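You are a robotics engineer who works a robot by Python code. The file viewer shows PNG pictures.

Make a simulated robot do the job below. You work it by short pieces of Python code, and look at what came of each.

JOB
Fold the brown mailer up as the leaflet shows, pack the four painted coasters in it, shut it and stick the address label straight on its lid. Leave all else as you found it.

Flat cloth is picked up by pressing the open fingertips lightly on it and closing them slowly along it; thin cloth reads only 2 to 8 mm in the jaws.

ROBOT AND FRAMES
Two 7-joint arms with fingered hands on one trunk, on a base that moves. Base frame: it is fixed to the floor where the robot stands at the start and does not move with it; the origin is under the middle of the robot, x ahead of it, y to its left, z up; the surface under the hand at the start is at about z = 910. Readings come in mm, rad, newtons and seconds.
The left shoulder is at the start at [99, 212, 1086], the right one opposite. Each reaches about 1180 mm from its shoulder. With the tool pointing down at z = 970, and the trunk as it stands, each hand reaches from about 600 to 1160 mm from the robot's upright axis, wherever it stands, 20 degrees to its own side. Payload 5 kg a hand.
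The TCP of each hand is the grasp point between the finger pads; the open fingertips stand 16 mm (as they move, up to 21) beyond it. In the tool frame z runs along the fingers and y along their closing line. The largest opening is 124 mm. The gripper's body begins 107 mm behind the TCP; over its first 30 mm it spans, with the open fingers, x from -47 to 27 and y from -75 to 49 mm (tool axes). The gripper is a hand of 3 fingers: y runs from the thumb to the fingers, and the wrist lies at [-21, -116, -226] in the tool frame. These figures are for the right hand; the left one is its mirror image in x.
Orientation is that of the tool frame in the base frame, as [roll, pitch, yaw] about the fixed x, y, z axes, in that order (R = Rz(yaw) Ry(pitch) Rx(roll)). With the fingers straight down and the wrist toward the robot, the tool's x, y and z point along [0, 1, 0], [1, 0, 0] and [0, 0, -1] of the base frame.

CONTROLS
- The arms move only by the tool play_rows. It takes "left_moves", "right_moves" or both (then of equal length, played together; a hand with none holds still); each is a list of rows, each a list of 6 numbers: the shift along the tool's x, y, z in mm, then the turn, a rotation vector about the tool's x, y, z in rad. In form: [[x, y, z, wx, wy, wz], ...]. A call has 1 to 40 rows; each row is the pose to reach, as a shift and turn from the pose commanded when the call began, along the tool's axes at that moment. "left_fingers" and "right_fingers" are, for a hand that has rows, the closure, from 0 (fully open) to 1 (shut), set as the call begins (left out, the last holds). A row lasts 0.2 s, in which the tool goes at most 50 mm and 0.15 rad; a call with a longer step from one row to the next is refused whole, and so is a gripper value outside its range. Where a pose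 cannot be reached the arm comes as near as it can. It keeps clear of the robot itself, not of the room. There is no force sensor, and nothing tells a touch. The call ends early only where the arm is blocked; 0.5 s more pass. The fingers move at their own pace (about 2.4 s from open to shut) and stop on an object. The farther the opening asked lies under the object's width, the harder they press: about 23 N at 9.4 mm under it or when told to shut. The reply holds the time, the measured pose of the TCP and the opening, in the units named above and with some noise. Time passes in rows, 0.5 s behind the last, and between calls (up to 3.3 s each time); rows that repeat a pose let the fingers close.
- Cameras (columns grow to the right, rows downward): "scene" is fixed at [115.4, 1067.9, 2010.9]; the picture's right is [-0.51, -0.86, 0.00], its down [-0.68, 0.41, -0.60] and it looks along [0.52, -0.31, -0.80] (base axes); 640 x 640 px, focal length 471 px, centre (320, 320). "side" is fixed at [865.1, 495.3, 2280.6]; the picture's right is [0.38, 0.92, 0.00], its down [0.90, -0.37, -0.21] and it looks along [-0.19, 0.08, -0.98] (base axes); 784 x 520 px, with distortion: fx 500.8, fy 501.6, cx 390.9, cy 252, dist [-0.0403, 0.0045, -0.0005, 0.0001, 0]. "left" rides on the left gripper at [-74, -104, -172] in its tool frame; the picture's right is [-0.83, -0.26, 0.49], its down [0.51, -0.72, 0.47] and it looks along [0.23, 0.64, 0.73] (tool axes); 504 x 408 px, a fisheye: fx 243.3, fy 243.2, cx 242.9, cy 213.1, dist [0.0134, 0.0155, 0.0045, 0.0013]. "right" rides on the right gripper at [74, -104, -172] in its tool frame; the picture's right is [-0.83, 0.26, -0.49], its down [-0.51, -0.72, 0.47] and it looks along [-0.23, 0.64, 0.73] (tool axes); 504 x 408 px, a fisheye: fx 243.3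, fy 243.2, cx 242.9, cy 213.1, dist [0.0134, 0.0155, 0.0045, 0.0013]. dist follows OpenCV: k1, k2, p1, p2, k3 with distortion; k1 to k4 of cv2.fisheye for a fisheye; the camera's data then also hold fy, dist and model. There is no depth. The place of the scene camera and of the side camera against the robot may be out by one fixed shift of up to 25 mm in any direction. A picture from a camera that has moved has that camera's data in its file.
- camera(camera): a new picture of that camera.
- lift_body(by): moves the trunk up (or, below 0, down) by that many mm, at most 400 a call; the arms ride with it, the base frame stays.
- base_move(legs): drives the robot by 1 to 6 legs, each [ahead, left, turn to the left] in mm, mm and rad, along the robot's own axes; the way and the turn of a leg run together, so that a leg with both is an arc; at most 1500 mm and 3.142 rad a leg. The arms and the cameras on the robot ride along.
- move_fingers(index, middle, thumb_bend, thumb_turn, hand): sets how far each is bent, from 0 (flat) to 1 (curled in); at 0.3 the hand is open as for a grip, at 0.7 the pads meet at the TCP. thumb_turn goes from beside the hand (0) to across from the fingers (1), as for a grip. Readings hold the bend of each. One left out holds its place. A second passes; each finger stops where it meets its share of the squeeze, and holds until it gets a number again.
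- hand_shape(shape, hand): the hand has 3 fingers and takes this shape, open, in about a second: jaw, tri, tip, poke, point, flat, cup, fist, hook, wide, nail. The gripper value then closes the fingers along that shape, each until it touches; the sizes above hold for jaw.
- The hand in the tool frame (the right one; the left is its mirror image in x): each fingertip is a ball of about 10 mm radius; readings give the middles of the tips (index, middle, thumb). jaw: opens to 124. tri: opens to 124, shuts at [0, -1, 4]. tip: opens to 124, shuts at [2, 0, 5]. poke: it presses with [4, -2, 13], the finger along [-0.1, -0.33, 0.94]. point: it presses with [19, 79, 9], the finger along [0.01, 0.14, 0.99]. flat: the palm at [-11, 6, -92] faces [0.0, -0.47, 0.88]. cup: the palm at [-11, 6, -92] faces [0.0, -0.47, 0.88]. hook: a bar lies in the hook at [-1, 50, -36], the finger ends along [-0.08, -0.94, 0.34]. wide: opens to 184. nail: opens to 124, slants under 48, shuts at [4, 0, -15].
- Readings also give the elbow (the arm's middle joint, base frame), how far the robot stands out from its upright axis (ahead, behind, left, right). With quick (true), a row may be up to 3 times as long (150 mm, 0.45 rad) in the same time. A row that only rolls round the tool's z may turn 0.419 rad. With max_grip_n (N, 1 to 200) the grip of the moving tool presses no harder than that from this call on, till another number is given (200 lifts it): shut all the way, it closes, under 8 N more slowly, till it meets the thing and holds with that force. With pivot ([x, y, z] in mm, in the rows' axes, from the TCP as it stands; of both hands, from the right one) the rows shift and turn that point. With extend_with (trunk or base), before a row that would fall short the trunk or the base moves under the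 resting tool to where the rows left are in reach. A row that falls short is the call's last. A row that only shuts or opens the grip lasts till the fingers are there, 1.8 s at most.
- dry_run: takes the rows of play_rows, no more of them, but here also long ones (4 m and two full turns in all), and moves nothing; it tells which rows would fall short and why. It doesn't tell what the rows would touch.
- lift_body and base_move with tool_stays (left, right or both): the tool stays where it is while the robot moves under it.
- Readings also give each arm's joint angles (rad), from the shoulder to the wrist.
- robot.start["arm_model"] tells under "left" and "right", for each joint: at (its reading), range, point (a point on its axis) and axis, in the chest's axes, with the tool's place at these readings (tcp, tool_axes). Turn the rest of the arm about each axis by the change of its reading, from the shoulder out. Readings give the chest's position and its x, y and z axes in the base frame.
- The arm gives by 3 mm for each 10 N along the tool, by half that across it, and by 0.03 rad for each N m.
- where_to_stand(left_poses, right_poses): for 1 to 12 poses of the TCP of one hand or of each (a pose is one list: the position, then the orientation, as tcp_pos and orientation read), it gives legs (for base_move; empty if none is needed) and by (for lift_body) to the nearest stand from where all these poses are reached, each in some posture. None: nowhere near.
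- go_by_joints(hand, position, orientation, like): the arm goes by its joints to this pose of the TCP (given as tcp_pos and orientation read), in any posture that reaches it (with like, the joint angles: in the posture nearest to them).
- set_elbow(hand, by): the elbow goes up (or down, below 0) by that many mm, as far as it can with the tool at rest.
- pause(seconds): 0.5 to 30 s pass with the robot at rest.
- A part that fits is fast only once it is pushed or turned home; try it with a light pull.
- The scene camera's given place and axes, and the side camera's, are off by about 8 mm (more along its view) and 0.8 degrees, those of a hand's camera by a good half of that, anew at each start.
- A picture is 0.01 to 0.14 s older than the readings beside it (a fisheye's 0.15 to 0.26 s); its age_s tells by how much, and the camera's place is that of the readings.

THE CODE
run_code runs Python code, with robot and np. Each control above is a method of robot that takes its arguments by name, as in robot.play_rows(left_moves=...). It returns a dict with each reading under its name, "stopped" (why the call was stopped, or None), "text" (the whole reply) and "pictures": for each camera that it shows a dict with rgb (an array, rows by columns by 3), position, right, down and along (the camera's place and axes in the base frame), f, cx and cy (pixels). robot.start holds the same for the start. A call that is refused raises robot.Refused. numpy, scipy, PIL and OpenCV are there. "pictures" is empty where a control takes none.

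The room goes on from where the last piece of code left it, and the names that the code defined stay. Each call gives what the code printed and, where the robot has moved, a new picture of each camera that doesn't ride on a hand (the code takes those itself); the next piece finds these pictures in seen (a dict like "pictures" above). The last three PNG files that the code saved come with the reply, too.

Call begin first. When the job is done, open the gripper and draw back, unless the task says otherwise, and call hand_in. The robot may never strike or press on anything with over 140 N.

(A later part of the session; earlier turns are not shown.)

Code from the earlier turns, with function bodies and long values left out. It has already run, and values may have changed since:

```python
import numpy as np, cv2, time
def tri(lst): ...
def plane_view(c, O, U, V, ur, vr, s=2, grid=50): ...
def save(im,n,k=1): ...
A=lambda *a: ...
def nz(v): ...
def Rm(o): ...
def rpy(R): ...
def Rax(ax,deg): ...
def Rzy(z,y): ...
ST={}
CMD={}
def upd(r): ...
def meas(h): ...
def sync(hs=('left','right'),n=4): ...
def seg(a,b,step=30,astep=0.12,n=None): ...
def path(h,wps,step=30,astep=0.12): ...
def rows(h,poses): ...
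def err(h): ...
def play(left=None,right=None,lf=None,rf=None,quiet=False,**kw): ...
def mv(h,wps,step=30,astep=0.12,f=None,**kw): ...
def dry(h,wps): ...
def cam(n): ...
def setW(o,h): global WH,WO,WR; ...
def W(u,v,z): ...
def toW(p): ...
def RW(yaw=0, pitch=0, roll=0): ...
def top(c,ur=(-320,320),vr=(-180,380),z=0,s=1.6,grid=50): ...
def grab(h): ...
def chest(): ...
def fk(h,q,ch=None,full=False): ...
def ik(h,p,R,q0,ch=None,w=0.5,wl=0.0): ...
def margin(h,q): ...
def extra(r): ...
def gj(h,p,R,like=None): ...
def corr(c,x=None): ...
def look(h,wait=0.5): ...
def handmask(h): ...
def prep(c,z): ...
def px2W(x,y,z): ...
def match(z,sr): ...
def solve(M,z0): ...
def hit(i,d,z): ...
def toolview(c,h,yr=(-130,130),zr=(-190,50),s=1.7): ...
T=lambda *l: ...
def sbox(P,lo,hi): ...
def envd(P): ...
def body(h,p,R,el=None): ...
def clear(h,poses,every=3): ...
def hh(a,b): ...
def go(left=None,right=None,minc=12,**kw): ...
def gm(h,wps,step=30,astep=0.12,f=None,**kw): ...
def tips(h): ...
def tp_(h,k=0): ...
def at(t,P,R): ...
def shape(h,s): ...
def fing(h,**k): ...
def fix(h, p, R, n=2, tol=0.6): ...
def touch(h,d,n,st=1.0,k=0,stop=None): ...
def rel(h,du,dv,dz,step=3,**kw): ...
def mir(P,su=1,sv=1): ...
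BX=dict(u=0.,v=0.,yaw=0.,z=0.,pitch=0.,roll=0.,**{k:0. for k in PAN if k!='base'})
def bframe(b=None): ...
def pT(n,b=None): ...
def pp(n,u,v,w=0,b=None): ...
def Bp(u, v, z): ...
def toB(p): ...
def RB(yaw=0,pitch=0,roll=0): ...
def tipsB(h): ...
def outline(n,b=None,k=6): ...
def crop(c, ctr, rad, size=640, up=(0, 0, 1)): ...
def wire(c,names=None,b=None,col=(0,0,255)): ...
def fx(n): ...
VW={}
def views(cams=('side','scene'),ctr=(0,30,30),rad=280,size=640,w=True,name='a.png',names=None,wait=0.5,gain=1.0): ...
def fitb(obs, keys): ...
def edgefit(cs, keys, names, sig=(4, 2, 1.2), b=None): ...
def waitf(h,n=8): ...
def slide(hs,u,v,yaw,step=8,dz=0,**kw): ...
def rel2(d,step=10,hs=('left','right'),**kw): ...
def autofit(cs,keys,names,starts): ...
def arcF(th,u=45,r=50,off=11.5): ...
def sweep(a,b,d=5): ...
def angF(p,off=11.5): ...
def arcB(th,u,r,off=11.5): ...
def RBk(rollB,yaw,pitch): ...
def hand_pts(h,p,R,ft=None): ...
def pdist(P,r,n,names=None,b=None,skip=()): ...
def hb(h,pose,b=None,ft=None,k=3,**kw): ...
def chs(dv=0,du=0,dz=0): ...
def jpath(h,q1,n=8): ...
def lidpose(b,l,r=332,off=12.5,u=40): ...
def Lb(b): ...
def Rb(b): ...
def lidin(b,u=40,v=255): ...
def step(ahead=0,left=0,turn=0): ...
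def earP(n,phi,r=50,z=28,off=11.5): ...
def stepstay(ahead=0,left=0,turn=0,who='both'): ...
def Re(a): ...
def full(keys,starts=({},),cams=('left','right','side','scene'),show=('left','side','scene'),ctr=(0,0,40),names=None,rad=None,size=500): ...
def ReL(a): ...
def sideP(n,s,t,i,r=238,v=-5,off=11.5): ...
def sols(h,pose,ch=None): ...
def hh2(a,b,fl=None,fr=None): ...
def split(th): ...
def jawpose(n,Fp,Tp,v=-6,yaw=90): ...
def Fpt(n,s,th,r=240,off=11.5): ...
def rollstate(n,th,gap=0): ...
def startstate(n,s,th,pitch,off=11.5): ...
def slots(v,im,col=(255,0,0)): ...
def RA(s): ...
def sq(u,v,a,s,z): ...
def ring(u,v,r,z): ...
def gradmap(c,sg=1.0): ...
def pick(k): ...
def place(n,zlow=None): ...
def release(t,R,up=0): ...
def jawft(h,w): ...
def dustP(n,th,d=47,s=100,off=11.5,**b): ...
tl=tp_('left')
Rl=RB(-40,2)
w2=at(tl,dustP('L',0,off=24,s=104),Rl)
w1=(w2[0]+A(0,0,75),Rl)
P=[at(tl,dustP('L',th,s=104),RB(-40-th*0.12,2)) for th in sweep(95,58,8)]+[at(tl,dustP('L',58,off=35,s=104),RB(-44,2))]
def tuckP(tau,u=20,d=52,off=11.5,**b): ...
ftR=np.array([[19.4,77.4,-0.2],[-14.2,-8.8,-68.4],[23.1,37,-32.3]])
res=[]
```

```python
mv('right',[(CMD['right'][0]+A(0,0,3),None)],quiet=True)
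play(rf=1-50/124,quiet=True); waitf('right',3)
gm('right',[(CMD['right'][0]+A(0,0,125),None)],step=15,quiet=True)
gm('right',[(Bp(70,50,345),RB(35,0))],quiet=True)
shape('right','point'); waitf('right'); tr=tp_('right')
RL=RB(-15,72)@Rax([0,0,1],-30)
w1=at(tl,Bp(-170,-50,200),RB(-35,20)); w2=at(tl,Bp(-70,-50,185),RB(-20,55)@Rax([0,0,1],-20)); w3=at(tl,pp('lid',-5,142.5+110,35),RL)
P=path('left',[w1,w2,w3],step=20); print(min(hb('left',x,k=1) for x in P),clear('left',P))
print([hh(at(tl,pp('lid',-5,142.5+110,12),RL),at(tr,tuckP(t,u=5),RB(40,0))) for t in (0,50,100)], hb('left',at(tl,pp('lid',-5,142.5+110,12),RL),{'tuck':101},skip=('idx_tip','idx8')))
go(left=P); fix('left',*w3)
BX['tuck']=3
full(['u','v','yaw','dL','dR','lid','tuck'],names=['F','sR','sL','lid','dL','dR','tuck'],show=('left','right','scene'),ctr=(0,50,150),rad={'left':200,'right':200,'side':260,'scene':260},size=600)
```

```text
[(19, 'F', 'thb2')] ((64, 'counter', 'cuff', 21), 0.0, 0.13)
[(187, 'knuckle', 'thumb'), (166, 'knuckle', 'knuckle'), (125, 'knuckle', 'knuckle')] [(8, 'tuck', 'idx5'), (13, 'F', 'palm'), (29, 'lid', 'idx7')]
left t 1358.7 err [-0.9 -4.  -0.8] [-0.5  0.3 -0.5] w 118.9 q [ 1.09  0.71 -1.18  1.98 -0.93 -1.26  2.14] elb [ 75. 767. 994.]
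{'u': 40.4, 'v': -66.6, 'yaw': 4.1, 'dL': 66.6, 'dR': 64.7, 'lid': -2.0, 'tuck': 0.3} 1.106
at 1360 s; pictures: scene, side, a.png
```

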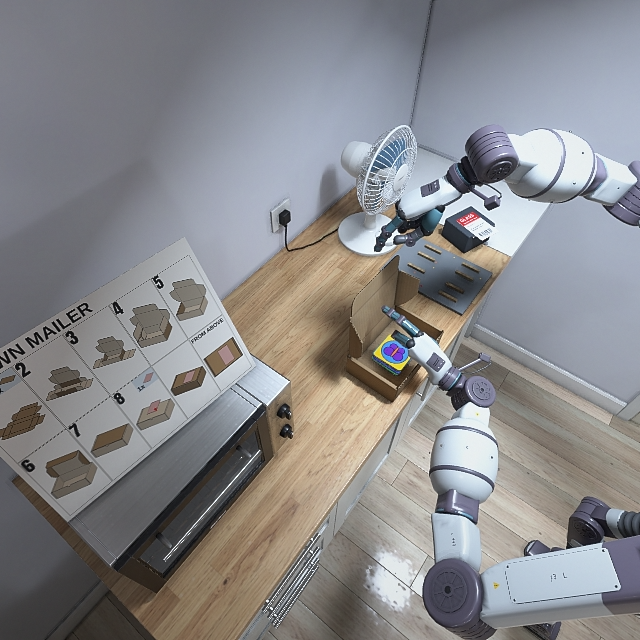

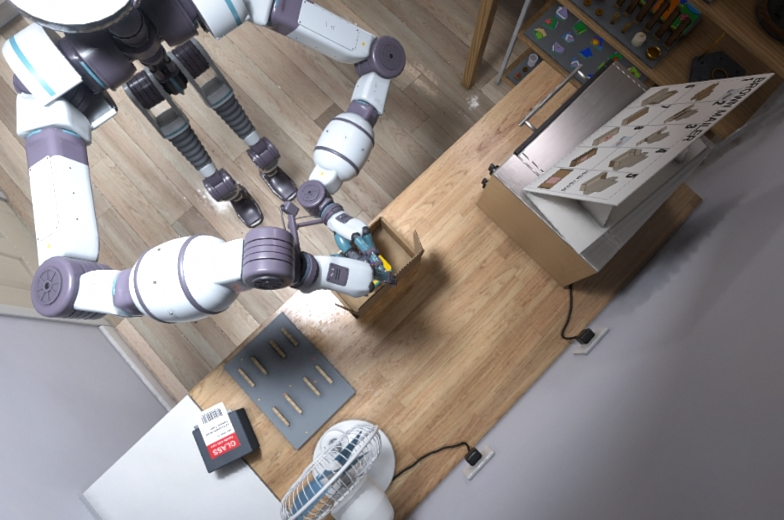

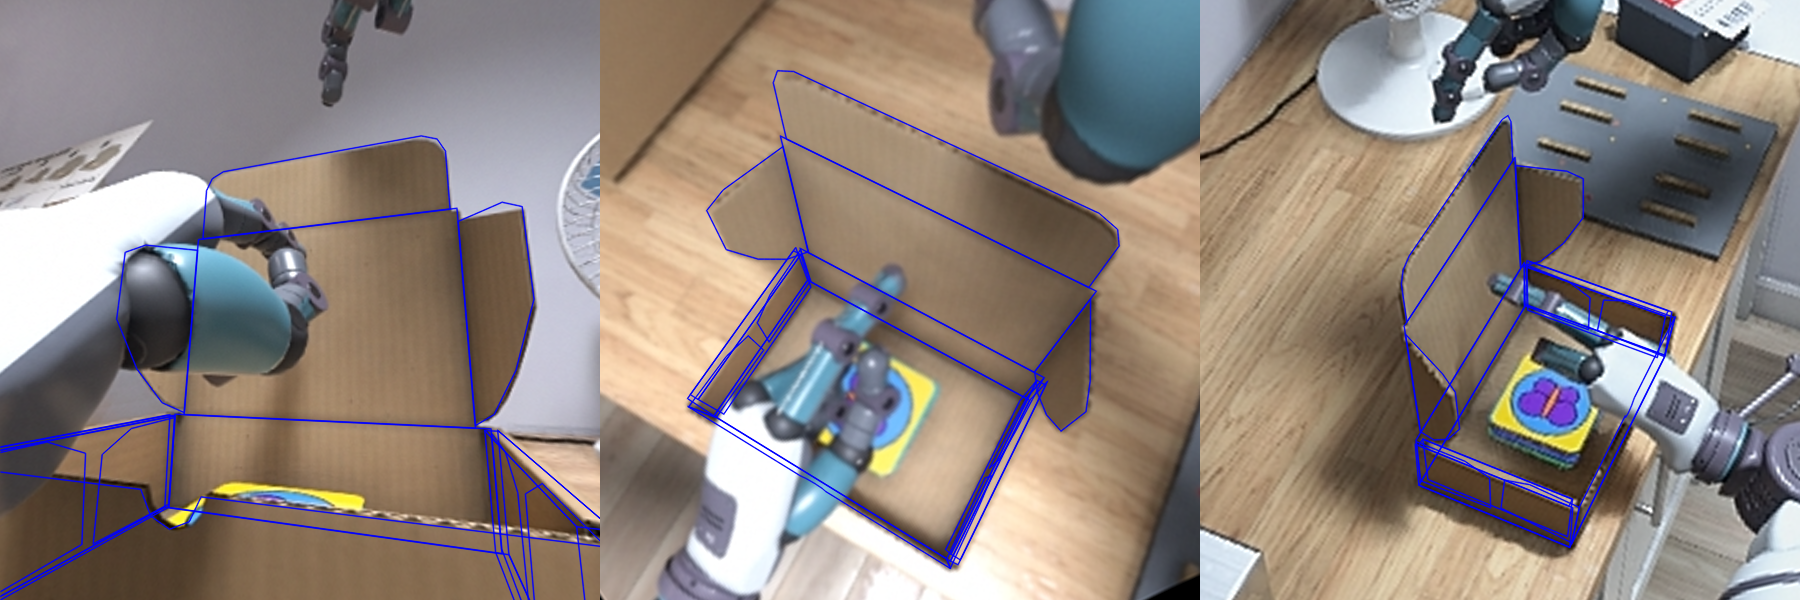

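```python
a0=5.0
Ls=at(tl,pp('lid',0,142.5+112,12,dict(BX,lid=a0)),RL); gm('left',[Ls],step=8,quiet=True); fix('left',*Ls)
Rr=RB(35,0)
w2=at(tr,tuckP(0,u=3,off=22),Rr); w1=(w2[0]+A(0,0,45),Rr)
P=path('right',[w1,w2],step=15); print(min(hb('right',x,k=1) for x in P)); go(right=P,quiet=True); fix('right',*w2)
P=[at(tr,tuckP(0,u=3,lid=a),Rr) for a in sweep(-2,a0,1.5)]+[at(tr,tuckP(t,u=3,lid=a0),Rr) for t in sweep(4,55,4)]
go(right=P); BX.update(lid=a0,tuck=50)
full(['u','v','yaw','lid','tuck'],starts=({},{'lid':10,'tuck':35}),names=['F','sR','sL','lid','dL','dR','tuck'],show=('left','right','scene'),ctr=(0,50,170),rad={'left':200,'right':200,'side':260,'scene':220},size=600)
```

```text
[(10, 'tuck', 'idx_tip')]
right t 1369.2 err [-1.3  1.5  2.7] [ 0.4 -0.2 -0.6] w 0.0 q [ 1.94  0.55 -1.3   1.78  1.25 -1.26  0.56] elb [ 497.  -78. 1274.]
{'u': 38.4, 'v': -43.8, 'yaw': 2.7, 'lid': 16.9, 'tuck': 28.9} 1.152
at 1370 s; pictures: scene, side, a.png
```

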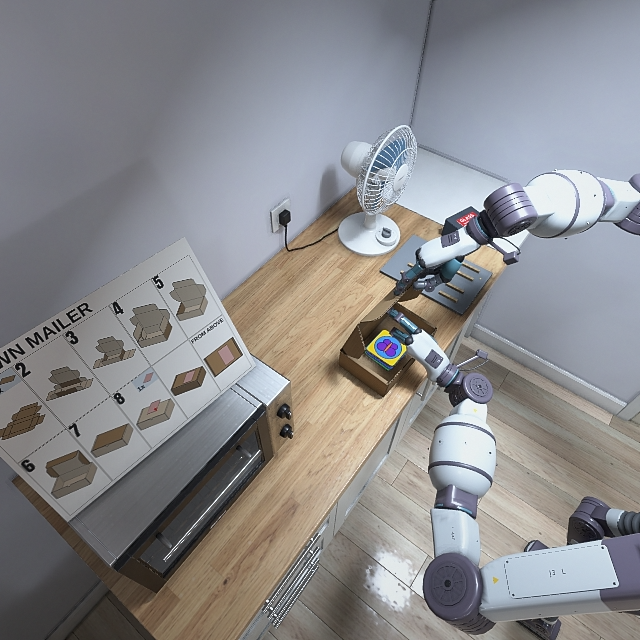

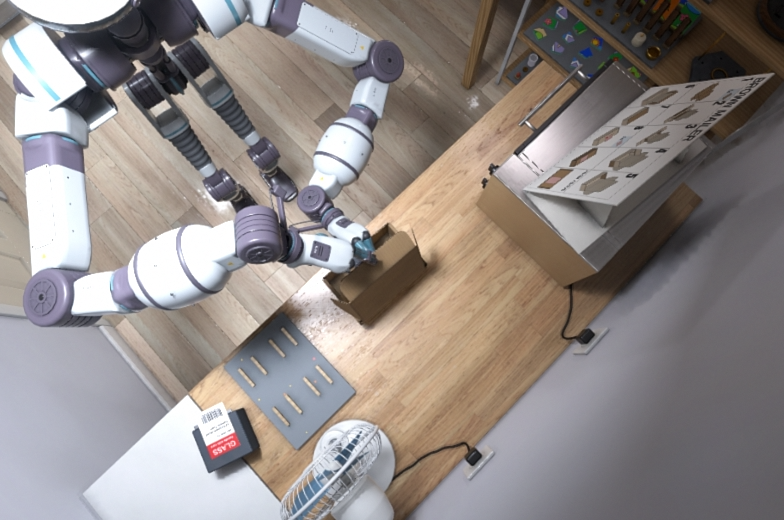

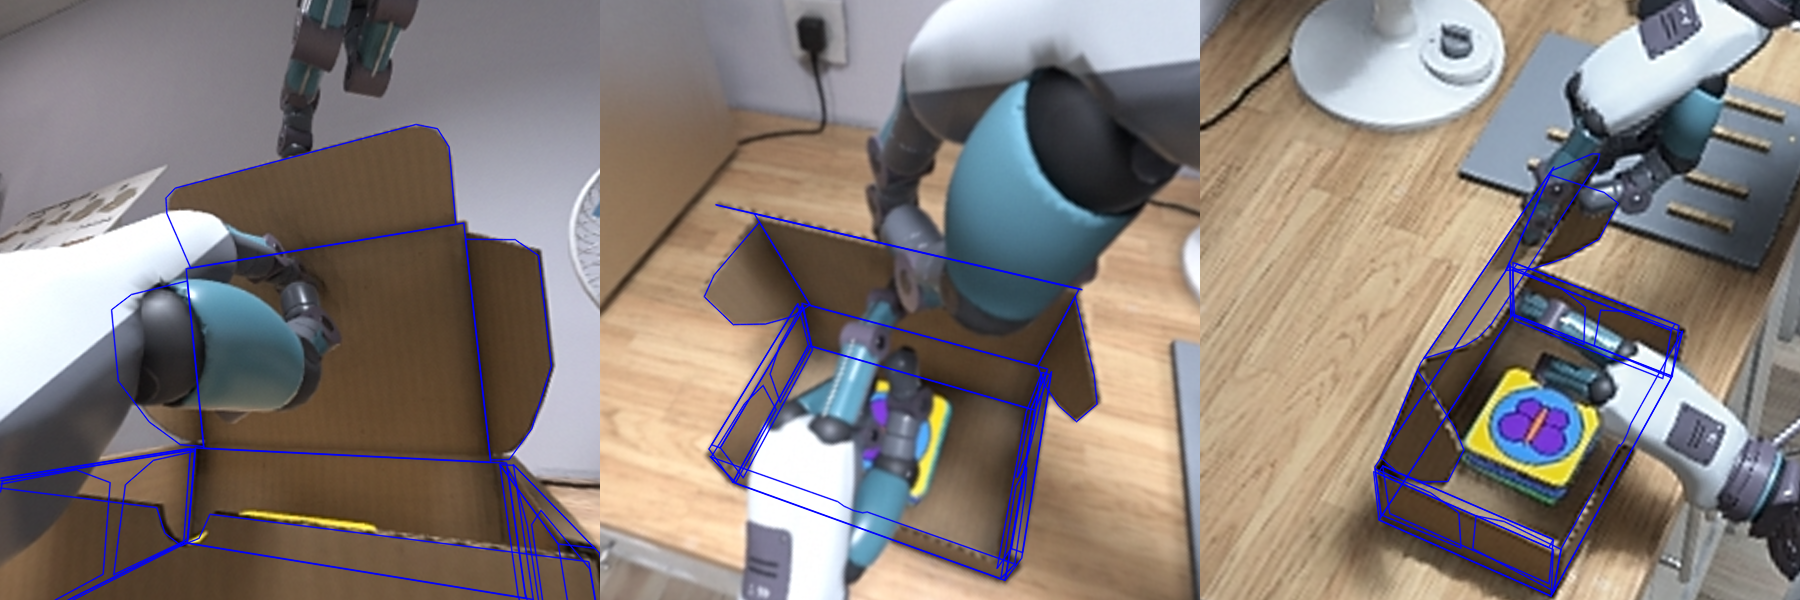

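```python
def loc(n,P,b=None):
    R_,t_=pT(n,b); return (np.asarray(P)-t_)@R_
def tipP(h,k=0):
    p,R_=meas(h); return p+R_@tp_(h,k)
autofit([VW[k] for k in ('left','right','side','scene')],['u','v','yaw','lid','tuck','F','pitch','z'],['F','sR','sL','lid','dL','dR','tuck'],({},{'F':90}))
print(loc('tuck',tipP('right')).round(1),loc('lid',tipP('left')).round(1))
BX.update(pitch=0,z=0)
```

```text
{'u': 38.6, 'v': -45.3, 'yaw': 2.7, 'lid': 16.9, 'tuck': 30.5, 'F': 84.4, 'pitch': -0.4, 'z': 1.7} 1.162
[  0.8 342.7  -9. ] [-2.000e-01  2.578e+02  1.370e+01]
at 1370 s; pictures: none, as the robot has not moved
```

```python
a0=16.0
P=[at(tr,tuckP(t,u=1,d=52,off=10.5,lid=a0),Rr) for t in sweep(34,68,3.5)]
go(right=P); BX.update(lid=a0,tuck=64)
full(['u','v','yaw','lid','tuck'],starts=({},{'lid':21,'tuck':52}),names=['F','sR','sL','lid','dL','dR','tuck'],show=('left','right','scene'),ctr=(0,40,160),rad={'left':200,'right':200,'side':260,'scene':220},size=600)
print(loc('tuck',tipP('right')).round(1),loc('lid',tipP('left')).round(1))
```

```text
right t 1372.4 err [0.2 0.4 2.6] [ 0.8 -0.3 -0.5] w 0.0 q [ 1.9   0.57 -1.31  1.84  1.21 -1.25  0.61] elb [ 498.  -90. 1263.]
{'u': 38.3, 'v': -39.5, 'yaw': 3.8, 'lid': 18.0, 'tuck': 61.2} 1.103
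[  0.9 345.  -10.3] [ -0.5 263.2  11.7]
at 1373 s; pictures: scene, side, a.png
```

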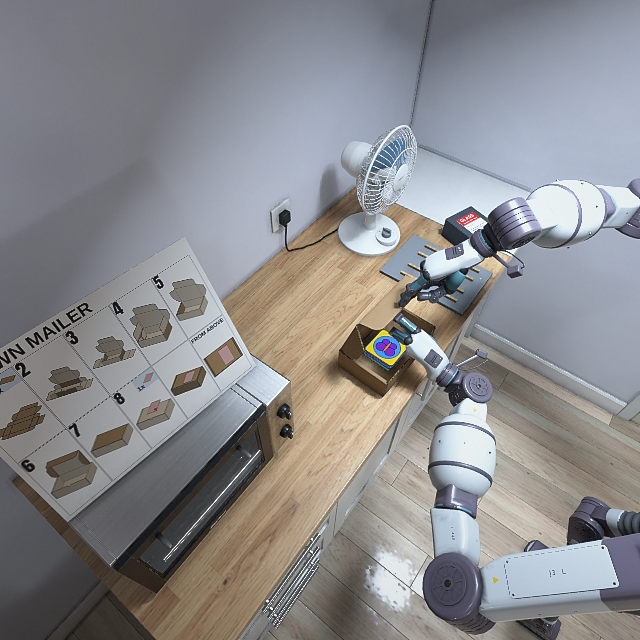

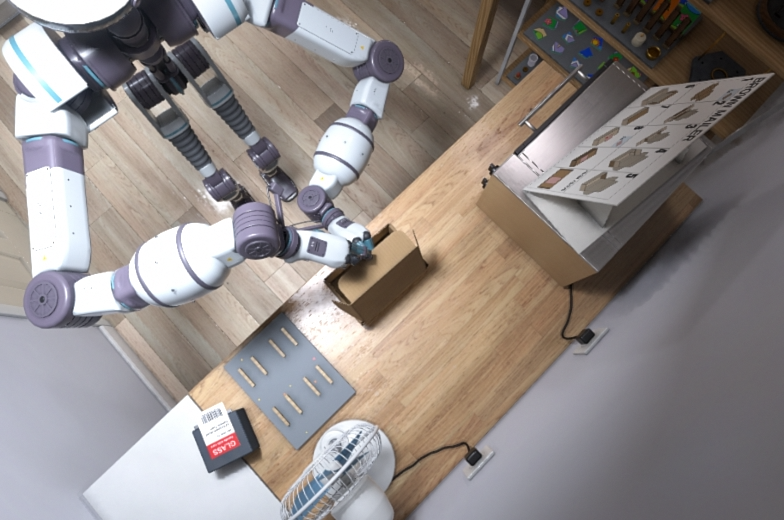

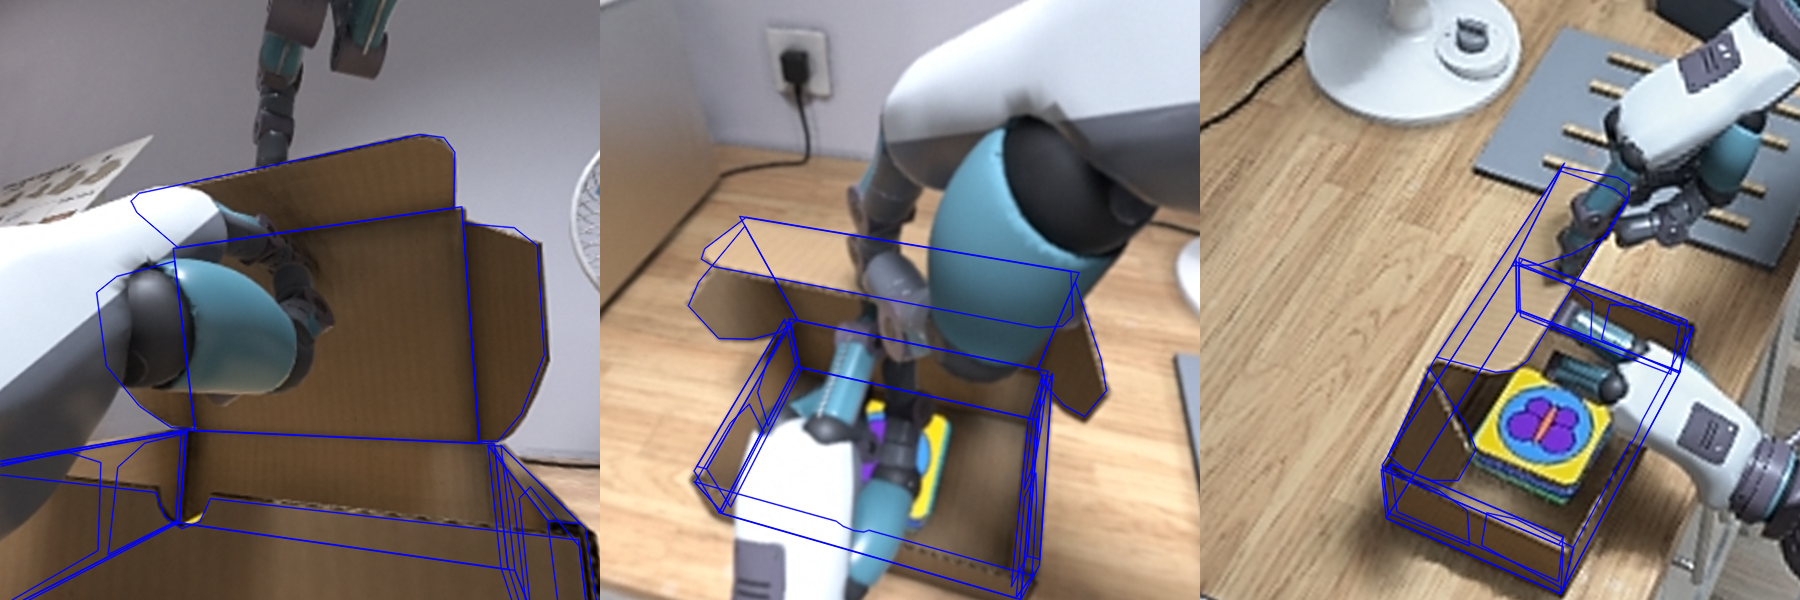

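```python
RL=RB(-15,70)@Rax([0,0,1],-32)
PL=[];PR=[]
for f in np.linspace(0,1,17)[1:]:
    a=17.5-13.5*min(1,f*1.25); t=65+35*f; s=119-15*min(1,f*1.2); d=54-5*f
    PL.append(at(tl,pp('lid',0,142.5+s,12,dict(BX,lid=a)),RL)); PR.append(at(tr,tuckP(t,u=1,d=d,off=10.5,lid=a),Rr))
    if len(PL)%4==0: print(round(a),round(t),hb('left',PL[-1],{'lid':a,'tuck':t},skip=('idx_tip','idx8')),hh(PL[-1],PR[-1]))
go(left=PL,right=PR); BX.update(lid=5,tuck=95)
full(['u','v','yaw','lid','tuck'],starts=({},{'lid':10,'tuck':85}),names=['F','sR','sL','lid','dL','dR','tuck'],show=('left','right','scene'),ctr=(0,40,160),rad={'left':200,'right':200,'side':260,'scene':220},size=600)
print(loc('tuck',tipP('right')).round(1),loc('lid',tipP('left')).round(1))
```

```text
13 74 [(18, 'tuck', 'idx7'), (23, 'F', 'thb3'), (25, 'lid', 'idx7')] (122, 'knuckle', 'knuckle')
9 82 [(18, 'tuck', 'idx5'), (20, 'F', 'thb2'), (26, 'lid', 'idx7')] (122, 'knuckle', 'knuckle')
5 91 [(17, 'tuck', 'idx5'), (18, 'F', 'thb2'), (27, 'lid', 'idx7')] (122, 'knuckle', 'knuckle')
4 100 [(10, 'tuck', 'idx5'), (17, 'F', 'thb2'), (27, 'lid', 'idx7')] (118, 'knuckle', 'knuckle')
left t 1376.5 err [-0.1 -0.8  0.4] [ 0.2 -0.4  0.2] w 118.9 q [ 1.12  0.66 -1.16  1.89 -0.88 -1.22  2.15] elb [ 97. 752. 992.]
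right t 1376.5 err [-3.3 -1.5  2.4] [ 0.7 -0.3  0.1] w 0.1 q [ 1.89  0.54 -1.32  1.74  1.22 -1.21  0.53] elb [ 499.  -73. 1258.]
{'u': 38.6, 'v': -39.8, 'yaw': 3.3, 'lid': 3.3, 'tuck': 95.3} 1.073
[  0.6 342.1 -10.3] [ -0.9 246.8  13.6]
at 1377 s; pictures: scene, side, a.png
```

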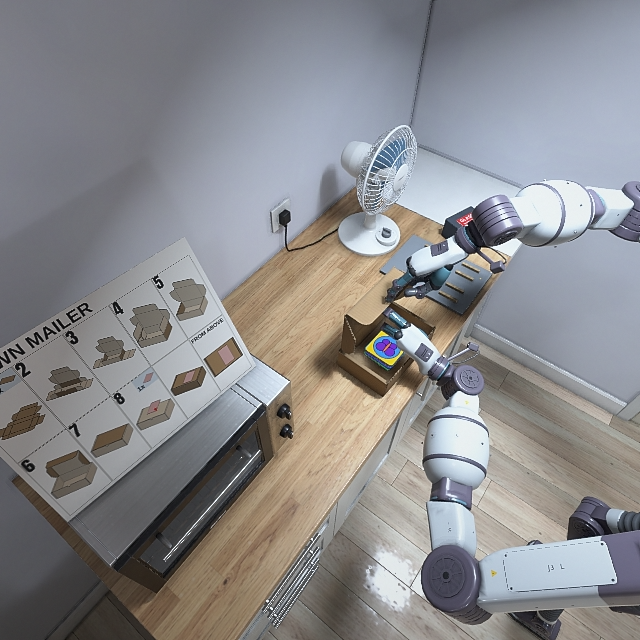

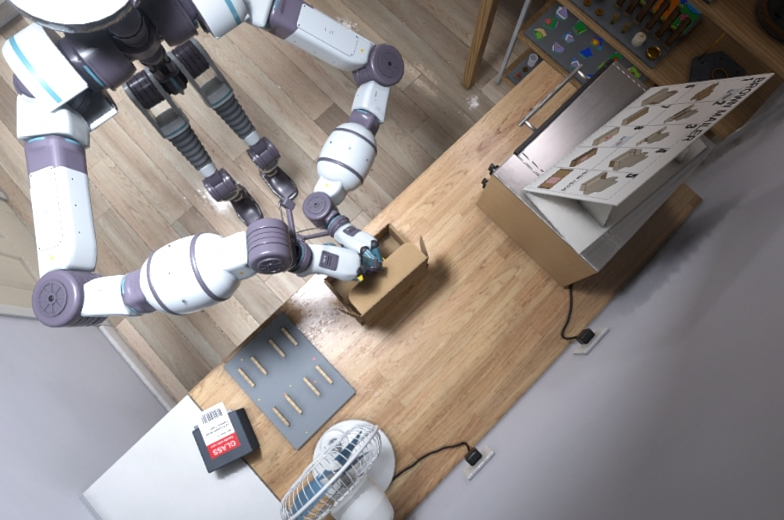

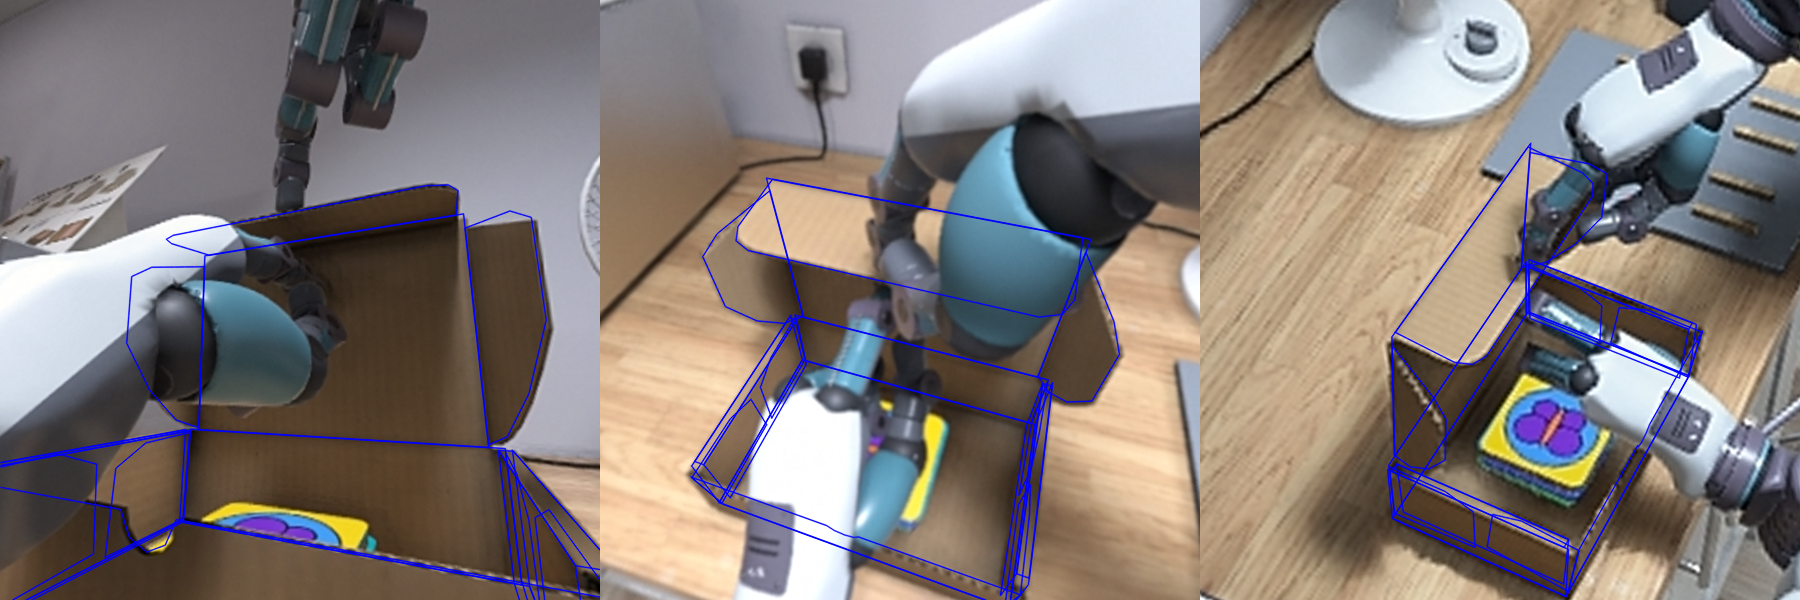

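```python
p0=CMD['right'][0]; dn=pT('tuck')[0][:,2]
mv('right',[(p0+dn*6,None)],step=2,quiet=True); upd(robot.pause(seconds=0.5)); print(loc('tuck',tipP('right')).round(1))
P=[at(tr,tuckP(t,u=1,d=51,off=10.5,lid=3),Rr) for t in sweep(98,60,6)]+[at(tr,tuckP(60,u=1,d=51,off=35,lid=3),Rr)]
go(right=P,quiet=True)
gm('right',[at(tr,Bp(130,-10,290),RB(45,5)),at(tr,Bp(200,-30,220),RB(55,5))],quiet=True)
BX.update(tuck=72,lid=0)
w1=at(tl,Bp(-20,-40,185),RL); w2=at(tl,Bp(-90,-70,190),RB(-22,50)@Rax([0,0,1],-20)); w3=at(tl,Bp(-165,-45,200),RB(-38,8))
P=path('left',[w1,w2,w3],step=20); print(min(hb('left',x,k=1) for x in P),clear('left',P)); go(left=P)
full(['u','v','yaw','lid','tuck','dL','dR','F','B'],starts=({},{'tuck':65},{'tuck':79}),names=['F','sR','sL','lid','dL','dR','tuck'],show=('left','right','scene'),ctr=(0,30,130),rad={'left':200,'right':200,'side':260,'scene':220},size=600)
```

```text
[ -0.5 342.3  -4.6]
[(19, 'F', 'thb3')] ((55, 'counter', 'cuff', 0), 0.0, 0.15)
left t 1387.7 err [-1.2  0.7 -0.2] [-0.2 -0.4  0.1] w 118.9 q [ 1.82  1.35 -1.33  2.    1.54 -0.87  0.05] elb [ -84.  902. 1264.]
{'u': 37.9, 'v': -44.6, 'yaw': 3.2, 'lid': 6.0, 'tuck': 68.9, 'dL': 64.5, 'dR': 65.6, 'F': 87.6, 'B': 86.1} 1.22
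at 1388 s; pictures: scene, side, a.png
```

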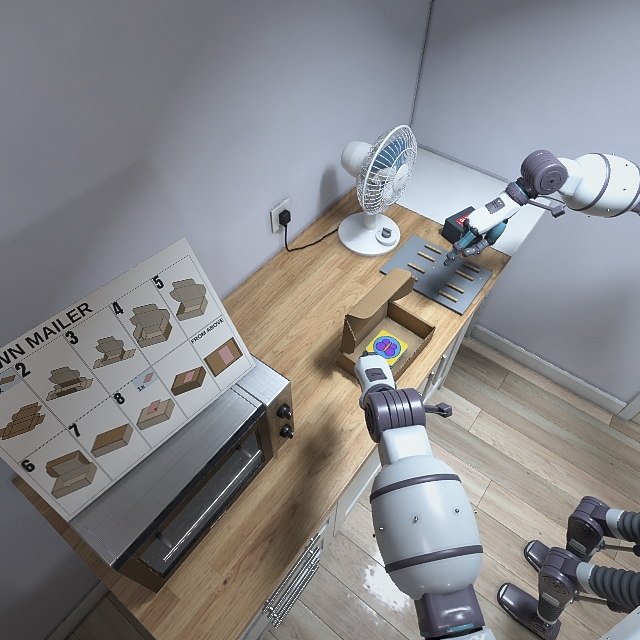

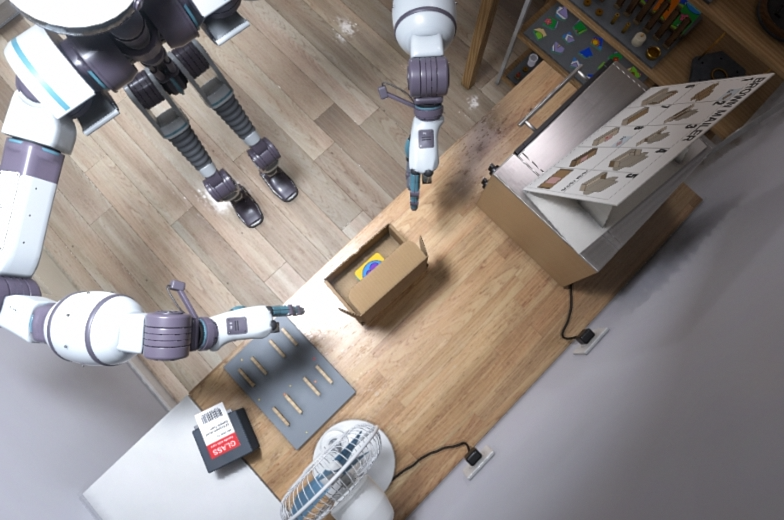

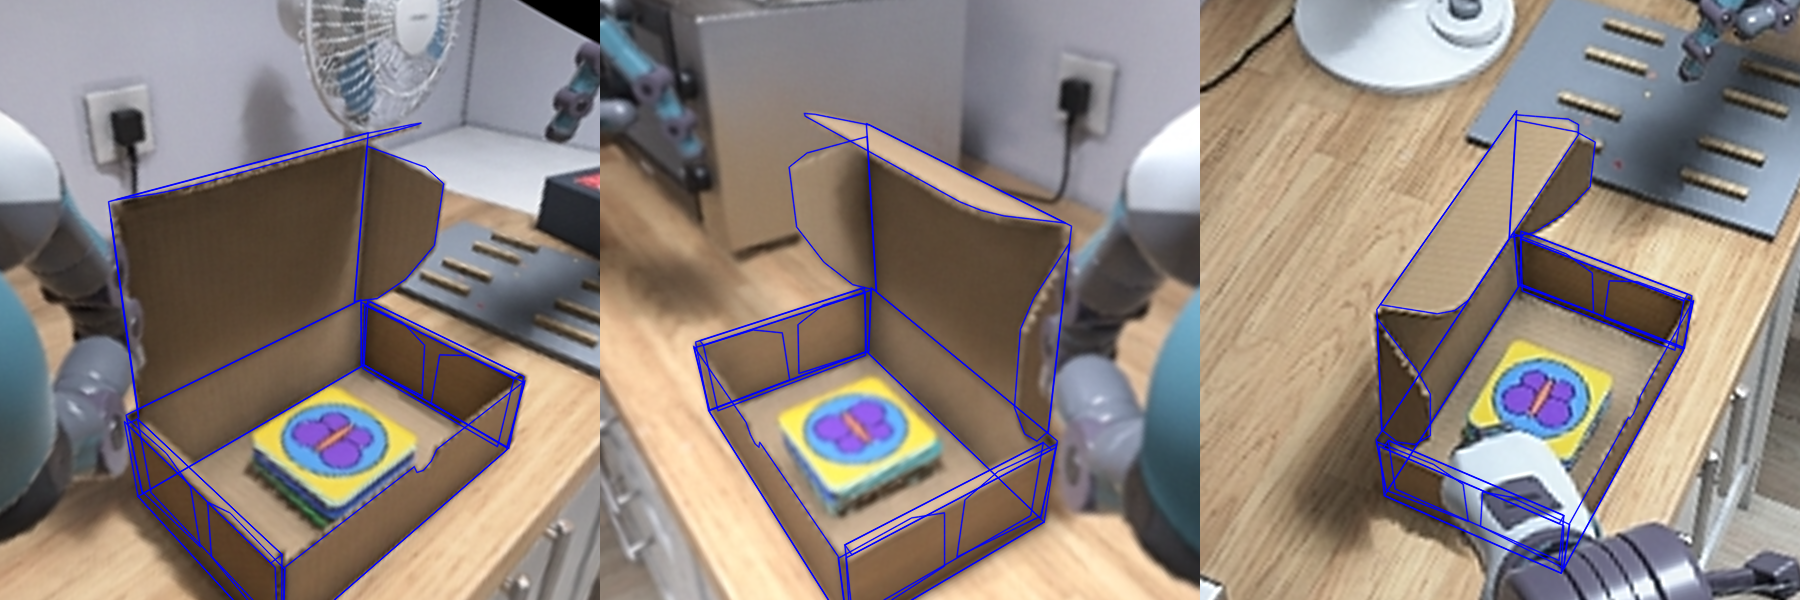

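```python
for yw,rl,pit in ((5,15,3),(10,20,3),(0,20,5),(15,15,3)):
  RR_=RB(yw,pit,rl); RL_=RB(-yw,pit,-rl)
  print('z axis R',(WR.T@RR_[:,2]).round(2))
  for a,th in ((6,62),(6,95),(30,95),(60,95)):
    b=dict(lid=a,dR=th,dL=th)
    Pr=at(tr,dustP('R',th,d=42,s=105,off=10.3,lid=a),RR_); Pl=at(tl,dustP('L',th,d=42,s=105,off=10.3,lid=a),RL_)
    print(yw,rl,a,th,hb('right',Pr,b,skip=('idx_tip',),k=2),hb('left',Pl,b,skip=('idx_tip',),k=1),hh(Pl,Pr),clear('left',[Pl]),clear('right',[Pr]))
```

```text
z axis R [-0.26  0.01 -0.96]
5 15 6 62 [(4, 'dR', 'idx8'), (36, 'lid', 'idx8')] [(4, 'dL', 'idx8')] (230, 'cam', 'cam') ((135, 'knob', 'palm', 0), 0.0, 0.56) ((192, 'fan', 'knuckle', 0), 0.0, 0.6)
5 15 6 95 [(5, 'dR', 'idx8'), (19, 'tuck', 'idx5')] [(5, 'dL', 'idx8')] (185, 'cam', 'cam') ((158, 'knob', 'cuff', 0), 0.0, 0.52) ((206, 'fan', 'knuckle', 0), 0.0, 0.58)
5 15 30 95 [(4, 'dR', 'idx8'), (17, 'tuck', 'idx5')] [(4, 'dL', 'idx8')] (185, 'cam', 'cam') ((167, 'knob', 'palm', 0), 0.0, 0.42) ((197, 'board', 'knuckle', 0), 0.0, 0.48)
5 15 60 95 [(4, 'dR', 'idx8'), (8, 'tuck', 'thb_tip')] [(4, 'dL', 'idx8')] (185, 'cam', 'cam') ((151, 'counter', 'thumb', 0), 0.0, 0.37) ((150, 'board', 'knuckle', 0), 0.0, 0.42)
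z axis R [-0.34 -0.03 -0.94]
10 20 6 62 [(6, 'dR', 'idx8'), (37, 'lid', 'idx8')] [(6, 'dL', 'idx8')] (292, 'cam', 'cam') ((109, 'knob', 'cuff', 0), 0.0, 0.61) ((184, 'fan', 'knuckle', 0), 0.0, 0.64)
10 20 6 95 [(7, 'dR', 'idx8'), (23, 'tuck', 'idx6')] [(7, 'dL', 'idx8')] (248, 'cam', 'cam') ((129, 'knob', 'cuff', 0), 0.0, 0.57) ((198, 'fan', 'knuckle', 0), 0.0, 0.61)
10 20 30 95 [(6, 'dR', 'idx8'), (21, 'tuck', 'idx6')] [(6, 'dL', 'idx8')] (248, 'cam', 'cam') ((144, 'knob', 'cuff', 0), 0.0, 0.47) ((188, 'board', 'thumb', 0), 0.0, 0.51)
10 20 60 95 [(6, 'dR', 'idx8'), (14, 'tuck', 'thb_tip')] [(5, 'dL', 'idx8')] (248, 'cam', 'cam') ((146, 'counter', 'thumb', 0), 0.0, 0.42) ((140, 'board', 'knuckle', 0), 0.0, 0.45)
z axis R [-0.35  0.07 -0.94]
0 20 6 62 [(5, 'dR', 'idx8'), (38, 'lid', 'idx8')] [(5, 'dL', 'idx8')] (222, 'cam', 'cam') ((137, 'knob', 'palm', 0), 0.0, 0.51) ((200, 'fan', 'knuckle', 0), 0.0, 0.56)
0 20 6 95 [(7, 'dR', 'idx8'), (23, 'tuck', 'idx5')] [(7, 'dL', 'idx8')] (177, 'cam', 'cam') ((160, 'knob', 'palm', 0), 0.0, 0.47) ((214, 'fan', 'knuckle', 0), 0.0, 0.54)
0 20 30 95 [(6, 'dR', 'idx8'), (20, 'tuck', 'idx5')] [(6, 'dL', 'idx8')] (177, 'cam', 'cam') ((166, 'knob', 'knuckle', 0), 0.0, 0.38) ((190, 'board', 'knuckle', 0), 0.0, 0.44)
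0 20 60 95 [(5, 'dR', 'idx8'), (7, 'tuck', 'thb_tip')] [(5, 'dL', 'idx8')] (177, 'cam', 'cam') ((144, 'counter', 'thumb', 0), 0.0, 0.33) ((143, 'board', 'knuckle', 0), 0.0, 0.39)
z axis R [-0.26 -0.03 -0.96]
15 15 6 62 [(5, 'dR', 'idx8'), (35, 'lid', 'idx8')] [(5, 'dL', 'idx8')] (296, 'cam', 'cam') ((108, 'knob', 'cuff', 0), 0.0, 0.64) ((180, 'fan', 'knuckle', 0), 0.0, 0.66)
15 15 6 95 [(5, 'dR', 'idx8'), (19, 'tuck', 'idx5')] [(5, 'dL', 'idx8')] (251, 'cam', 'cam') ((128, 'knob', 'cuff', 0), 0.0, 0.59) ((194, 'fan', 'knuckle', 0), 0.0, 0.64)
15 15 30 95 [(4, 'dR', 'idx8'), (18, 'tuck', 'idx6')] [(4, 'dL', 'idx8')] (251, 'cam', 'cam') ((141, 'knob', 'cuff', 0), 0.0, 0.49) ((190, 'board', 'thumb', 0), 0.0, 0.53)
15 15 60 95 [(4, 'dR', 'idx8'), (12, 'lid', 'idx6')] [(4, 'dL', 'idx8')] (251, 'cam', 'cam') ((150, 'counter', 'thumb', 0), 0.0, 0.44) ((146, 'board', 'thumb', 0), 0.0, 0.47)
at 1388 s; pictures: none, as the robot has not moved
```

```python
RR_=RB(8,3,20); RL_=RB(-8,3,-20); a=BX['lid']
def both(th,a,off=10.3,d=42,s=105,du=0,thL=None):
    o=WR@Rax([0,0,1],BX['yaw'])@A(du,0,0)
    return at(tl,dustP('L',th if thL is None else thL,d=d,s=s,off=off,lid=a)+o,RL_),at(tr,dustP('R',th,d=d,s=s,off=off,lid=a)+o,RR_)
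tl=tp_('left'); tr=tp_('right')
l0,r0=both(65,a,off=20)
PL=path('left',[(l0[0]+WR@A(-20,-5,25),RL_),l0],step=18); PR=path('right',[(r0[0]+WR@A(20,-5,25),RR_),r0],step=18)
print(min(hb('left',x,k=1) for x in PL),min(hb('right',x,k=1) for x in PR))
go(left=PL,right=PR,quiet=True); print(fix('left',*l0).round(1),fix('right',*r0).round(1))
S=[both(65,a,off=15)]+[both(t,a) for t in sweep(65,95,3)]
go(left=[x[0] for x in S],right=[x[1] for x in S]); BX.update(dL=93,dR=93)
NL=['F','sR','sL','lid','dL','dR','tuck']
full(['u','v','yaw','lid','dL','dR','B'],names=NL,show=('left','right','side'),ctr=(0,30,130),rad={'left':170,'right':170,'side':220,'scene':220},size=600)
print(loc('dL',tipP('left')).round(1),loc('dR',tipP('right')).round(1),tipsB('left')[0],tipsB('right')[0])
```

```text
[(8, 'dL', 'idx_tip')] [(9, 'dR', 'idx_tip')]
[-1.9  1.2  0.4] [ 0.1 -1.3  0.7]
left t 1395.6 err [-1.   3.3 -0.7] [0.2 0.1 0.3] w 0.0 q [ 1.75  1.18 -1.33  1.96  1.23 -0.92  0.91] elb [  -3.  890. 1241.]
right t 1395.6 err [ 0.7 -0.2  0.4] [-0.1  0.  -0.5] w 119.2 q [ 1.7   0.75 -1.25  1.91  1.02 -1.1   1.1 ] elb [ 457. -173. 1193.]
{'u': 38.4, 'v': -46.1, 'yaw': 3.2, 'lid': 6.0, 'dL': 84.0, 'dR': 98.0, 'B': 87.1} 1.15
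[-143.3  247.4   -6.8] [140.1 248.1 -11.2] [-115.3   34.3  172.1] [110.6  35.4 172.9]
at 1396 s; pictures: scene, side, a.png
```

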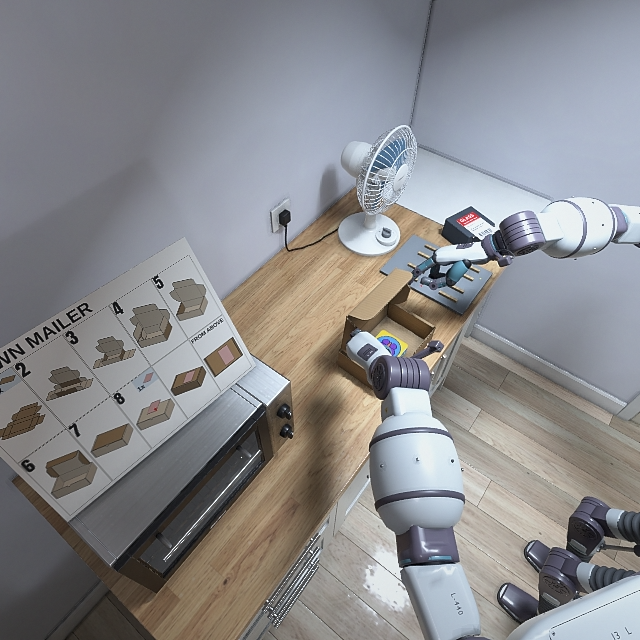

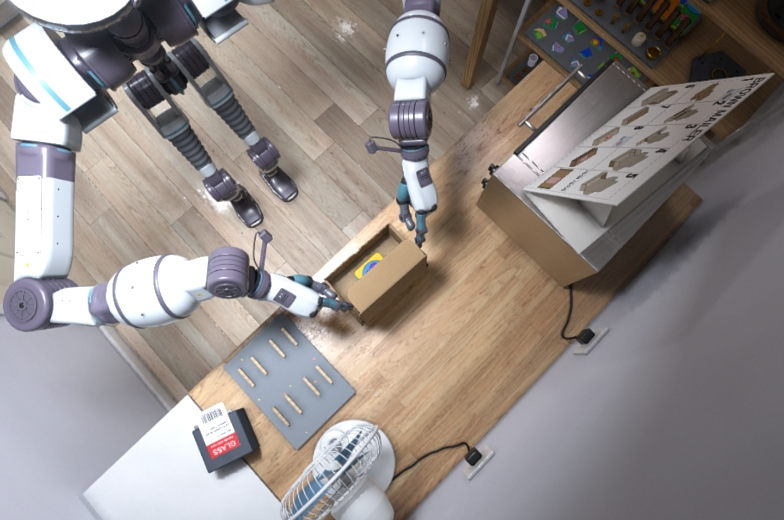

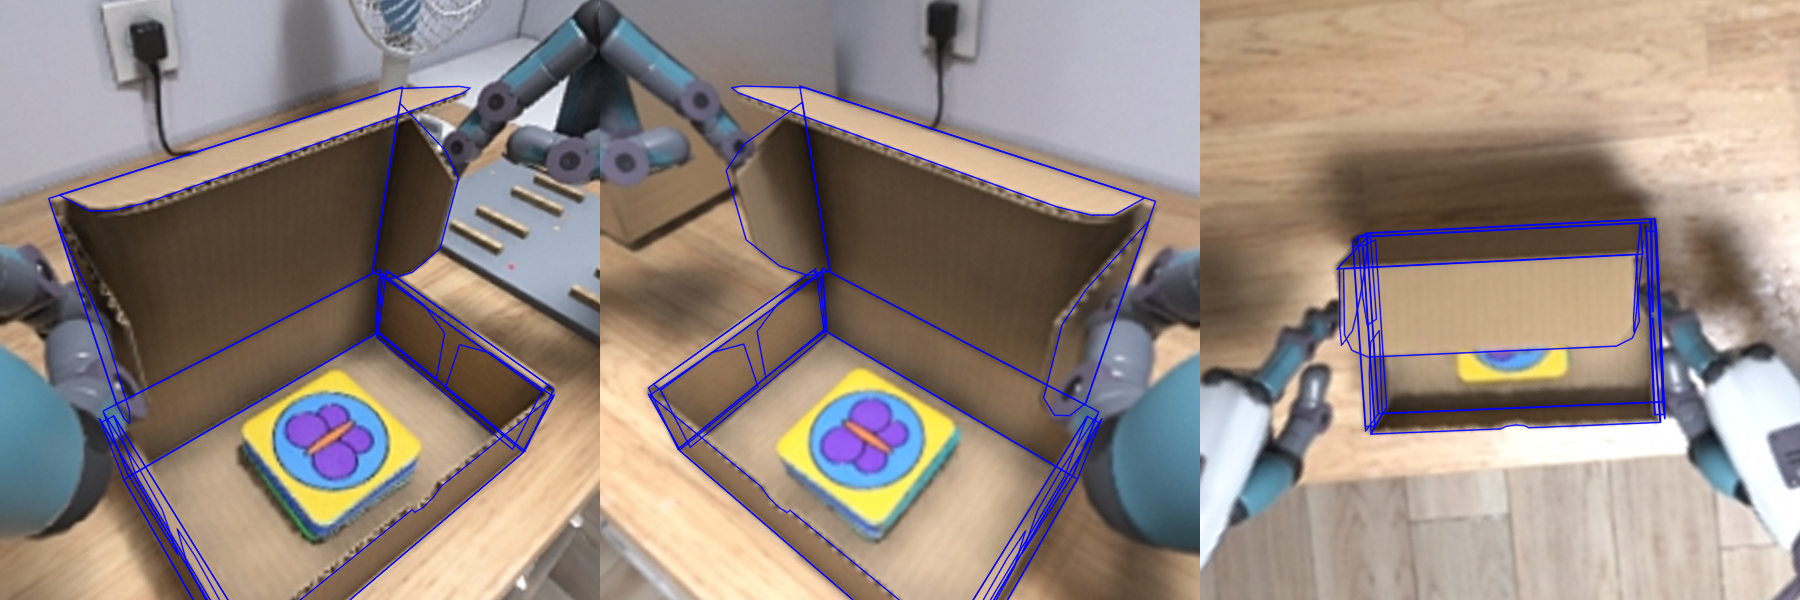

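```python
cs=[VW[k] for k in ('left','right')]
for st in (90,94,98):
    b=edgefit(cs,['dL','dR'],['dL','dR'],sig=(1.5,1.0),b=dict(BX,dL=st,dR=st+3))
BX.update(dL=93)
save(np.concatenate([wire(crop(VW['raw'+k],pp(n,sg*140,230),80,450),[n,'s'+n[1],'i'+n[1]]) for n,sg in (('dL',-1),('dR',1)) for k in ('left','right')],1),'a.png')
```

```text
{'dL': 91.4, 'dR': 97.9} 0.644
{'dL': 91.4, 'dR': 97.9} 0.644
{'dL': 91.6, 'dR': 100.8} 0.638
at 1396 s; pictures: a.png
```

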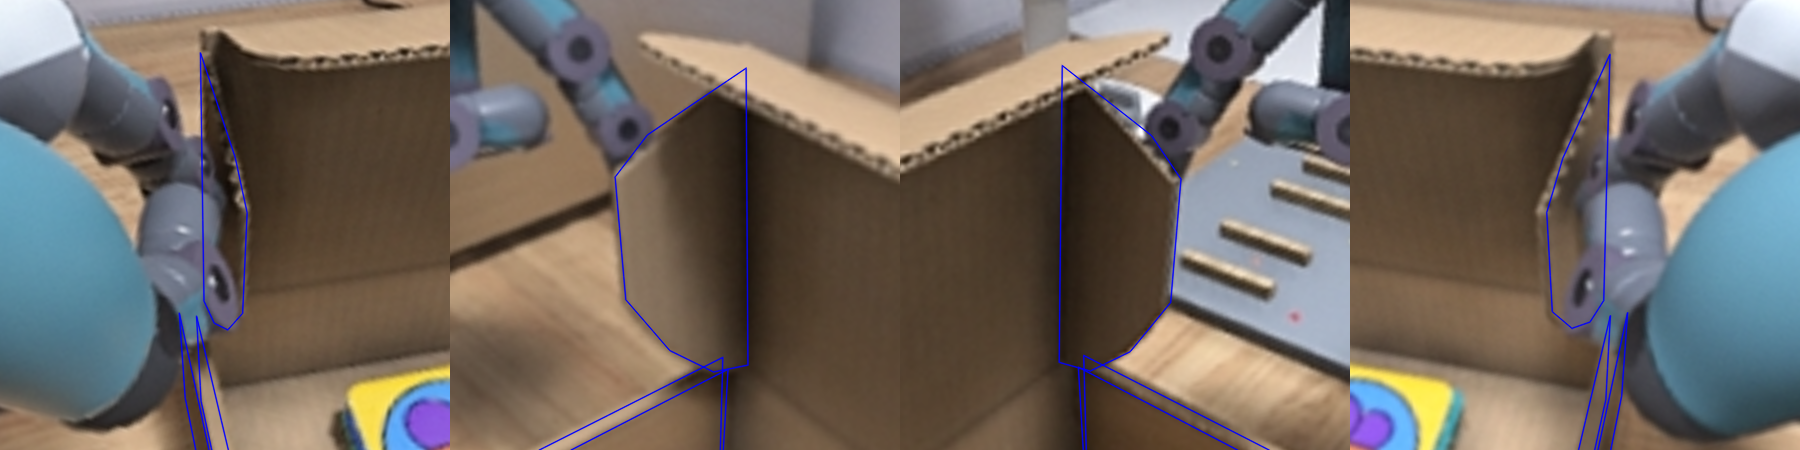

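```python
S=[]
for a in sweep(6,36,2):
    f=(a-6)/30; BX['B']=87.1+3*min(1,2*f); S.append(both(95,a-3*min(1,2*f)*0,du=1.8*min(1,3*f+0.3),d=40))
go(left=[x[0] for x in S],right=[x[1] for x in S]); BX.update(dL=95,dR=96,lid=34)
full(['u','v','yaw','lid','B','tuck'],starts=({},{'lid':26},{'lid':18}),names=NL,show=('left','right','side'),ctr=(0,20,110),rad={'left':170,'right':170,'side':220,'scene':220},size=600)
print(loc('dL',tipP('left')).round(1),loc('dR',tipP('right')).round(1),tipsB('left')[0],tipsB('right')[0])
```

```text
left t 1399.7 err [-1.1  2.  -0.2] [ 0.2 -0.   0.3] w 118.9 q [ 1.67  1.25 -1.36  2.1   1.11 -0.86  1.02] elb [ -41.  899. 1237.]
right t 1399.7 err [0.2 2.  0.8] [-0.1  0.1 -0.1] w 0.0 q [ 1.62  0.82 -1.27  2.05  0.92 -1.09  1.19] elb [ 436. -206. 1174.]
{'u': 37.7, 'v': -44.3, 'yaw': 3.3, 'lid': 39.0, 'B': 83.6, 'tuck': 77.5} 1.015
[-160.2  250.3  -13. ] [156.5 250.5 -12.2] [-112.5  -23.7  129.4] [111.2 -20.7 131.5]
at 1400 s; pictures: scene, side, a.png
```

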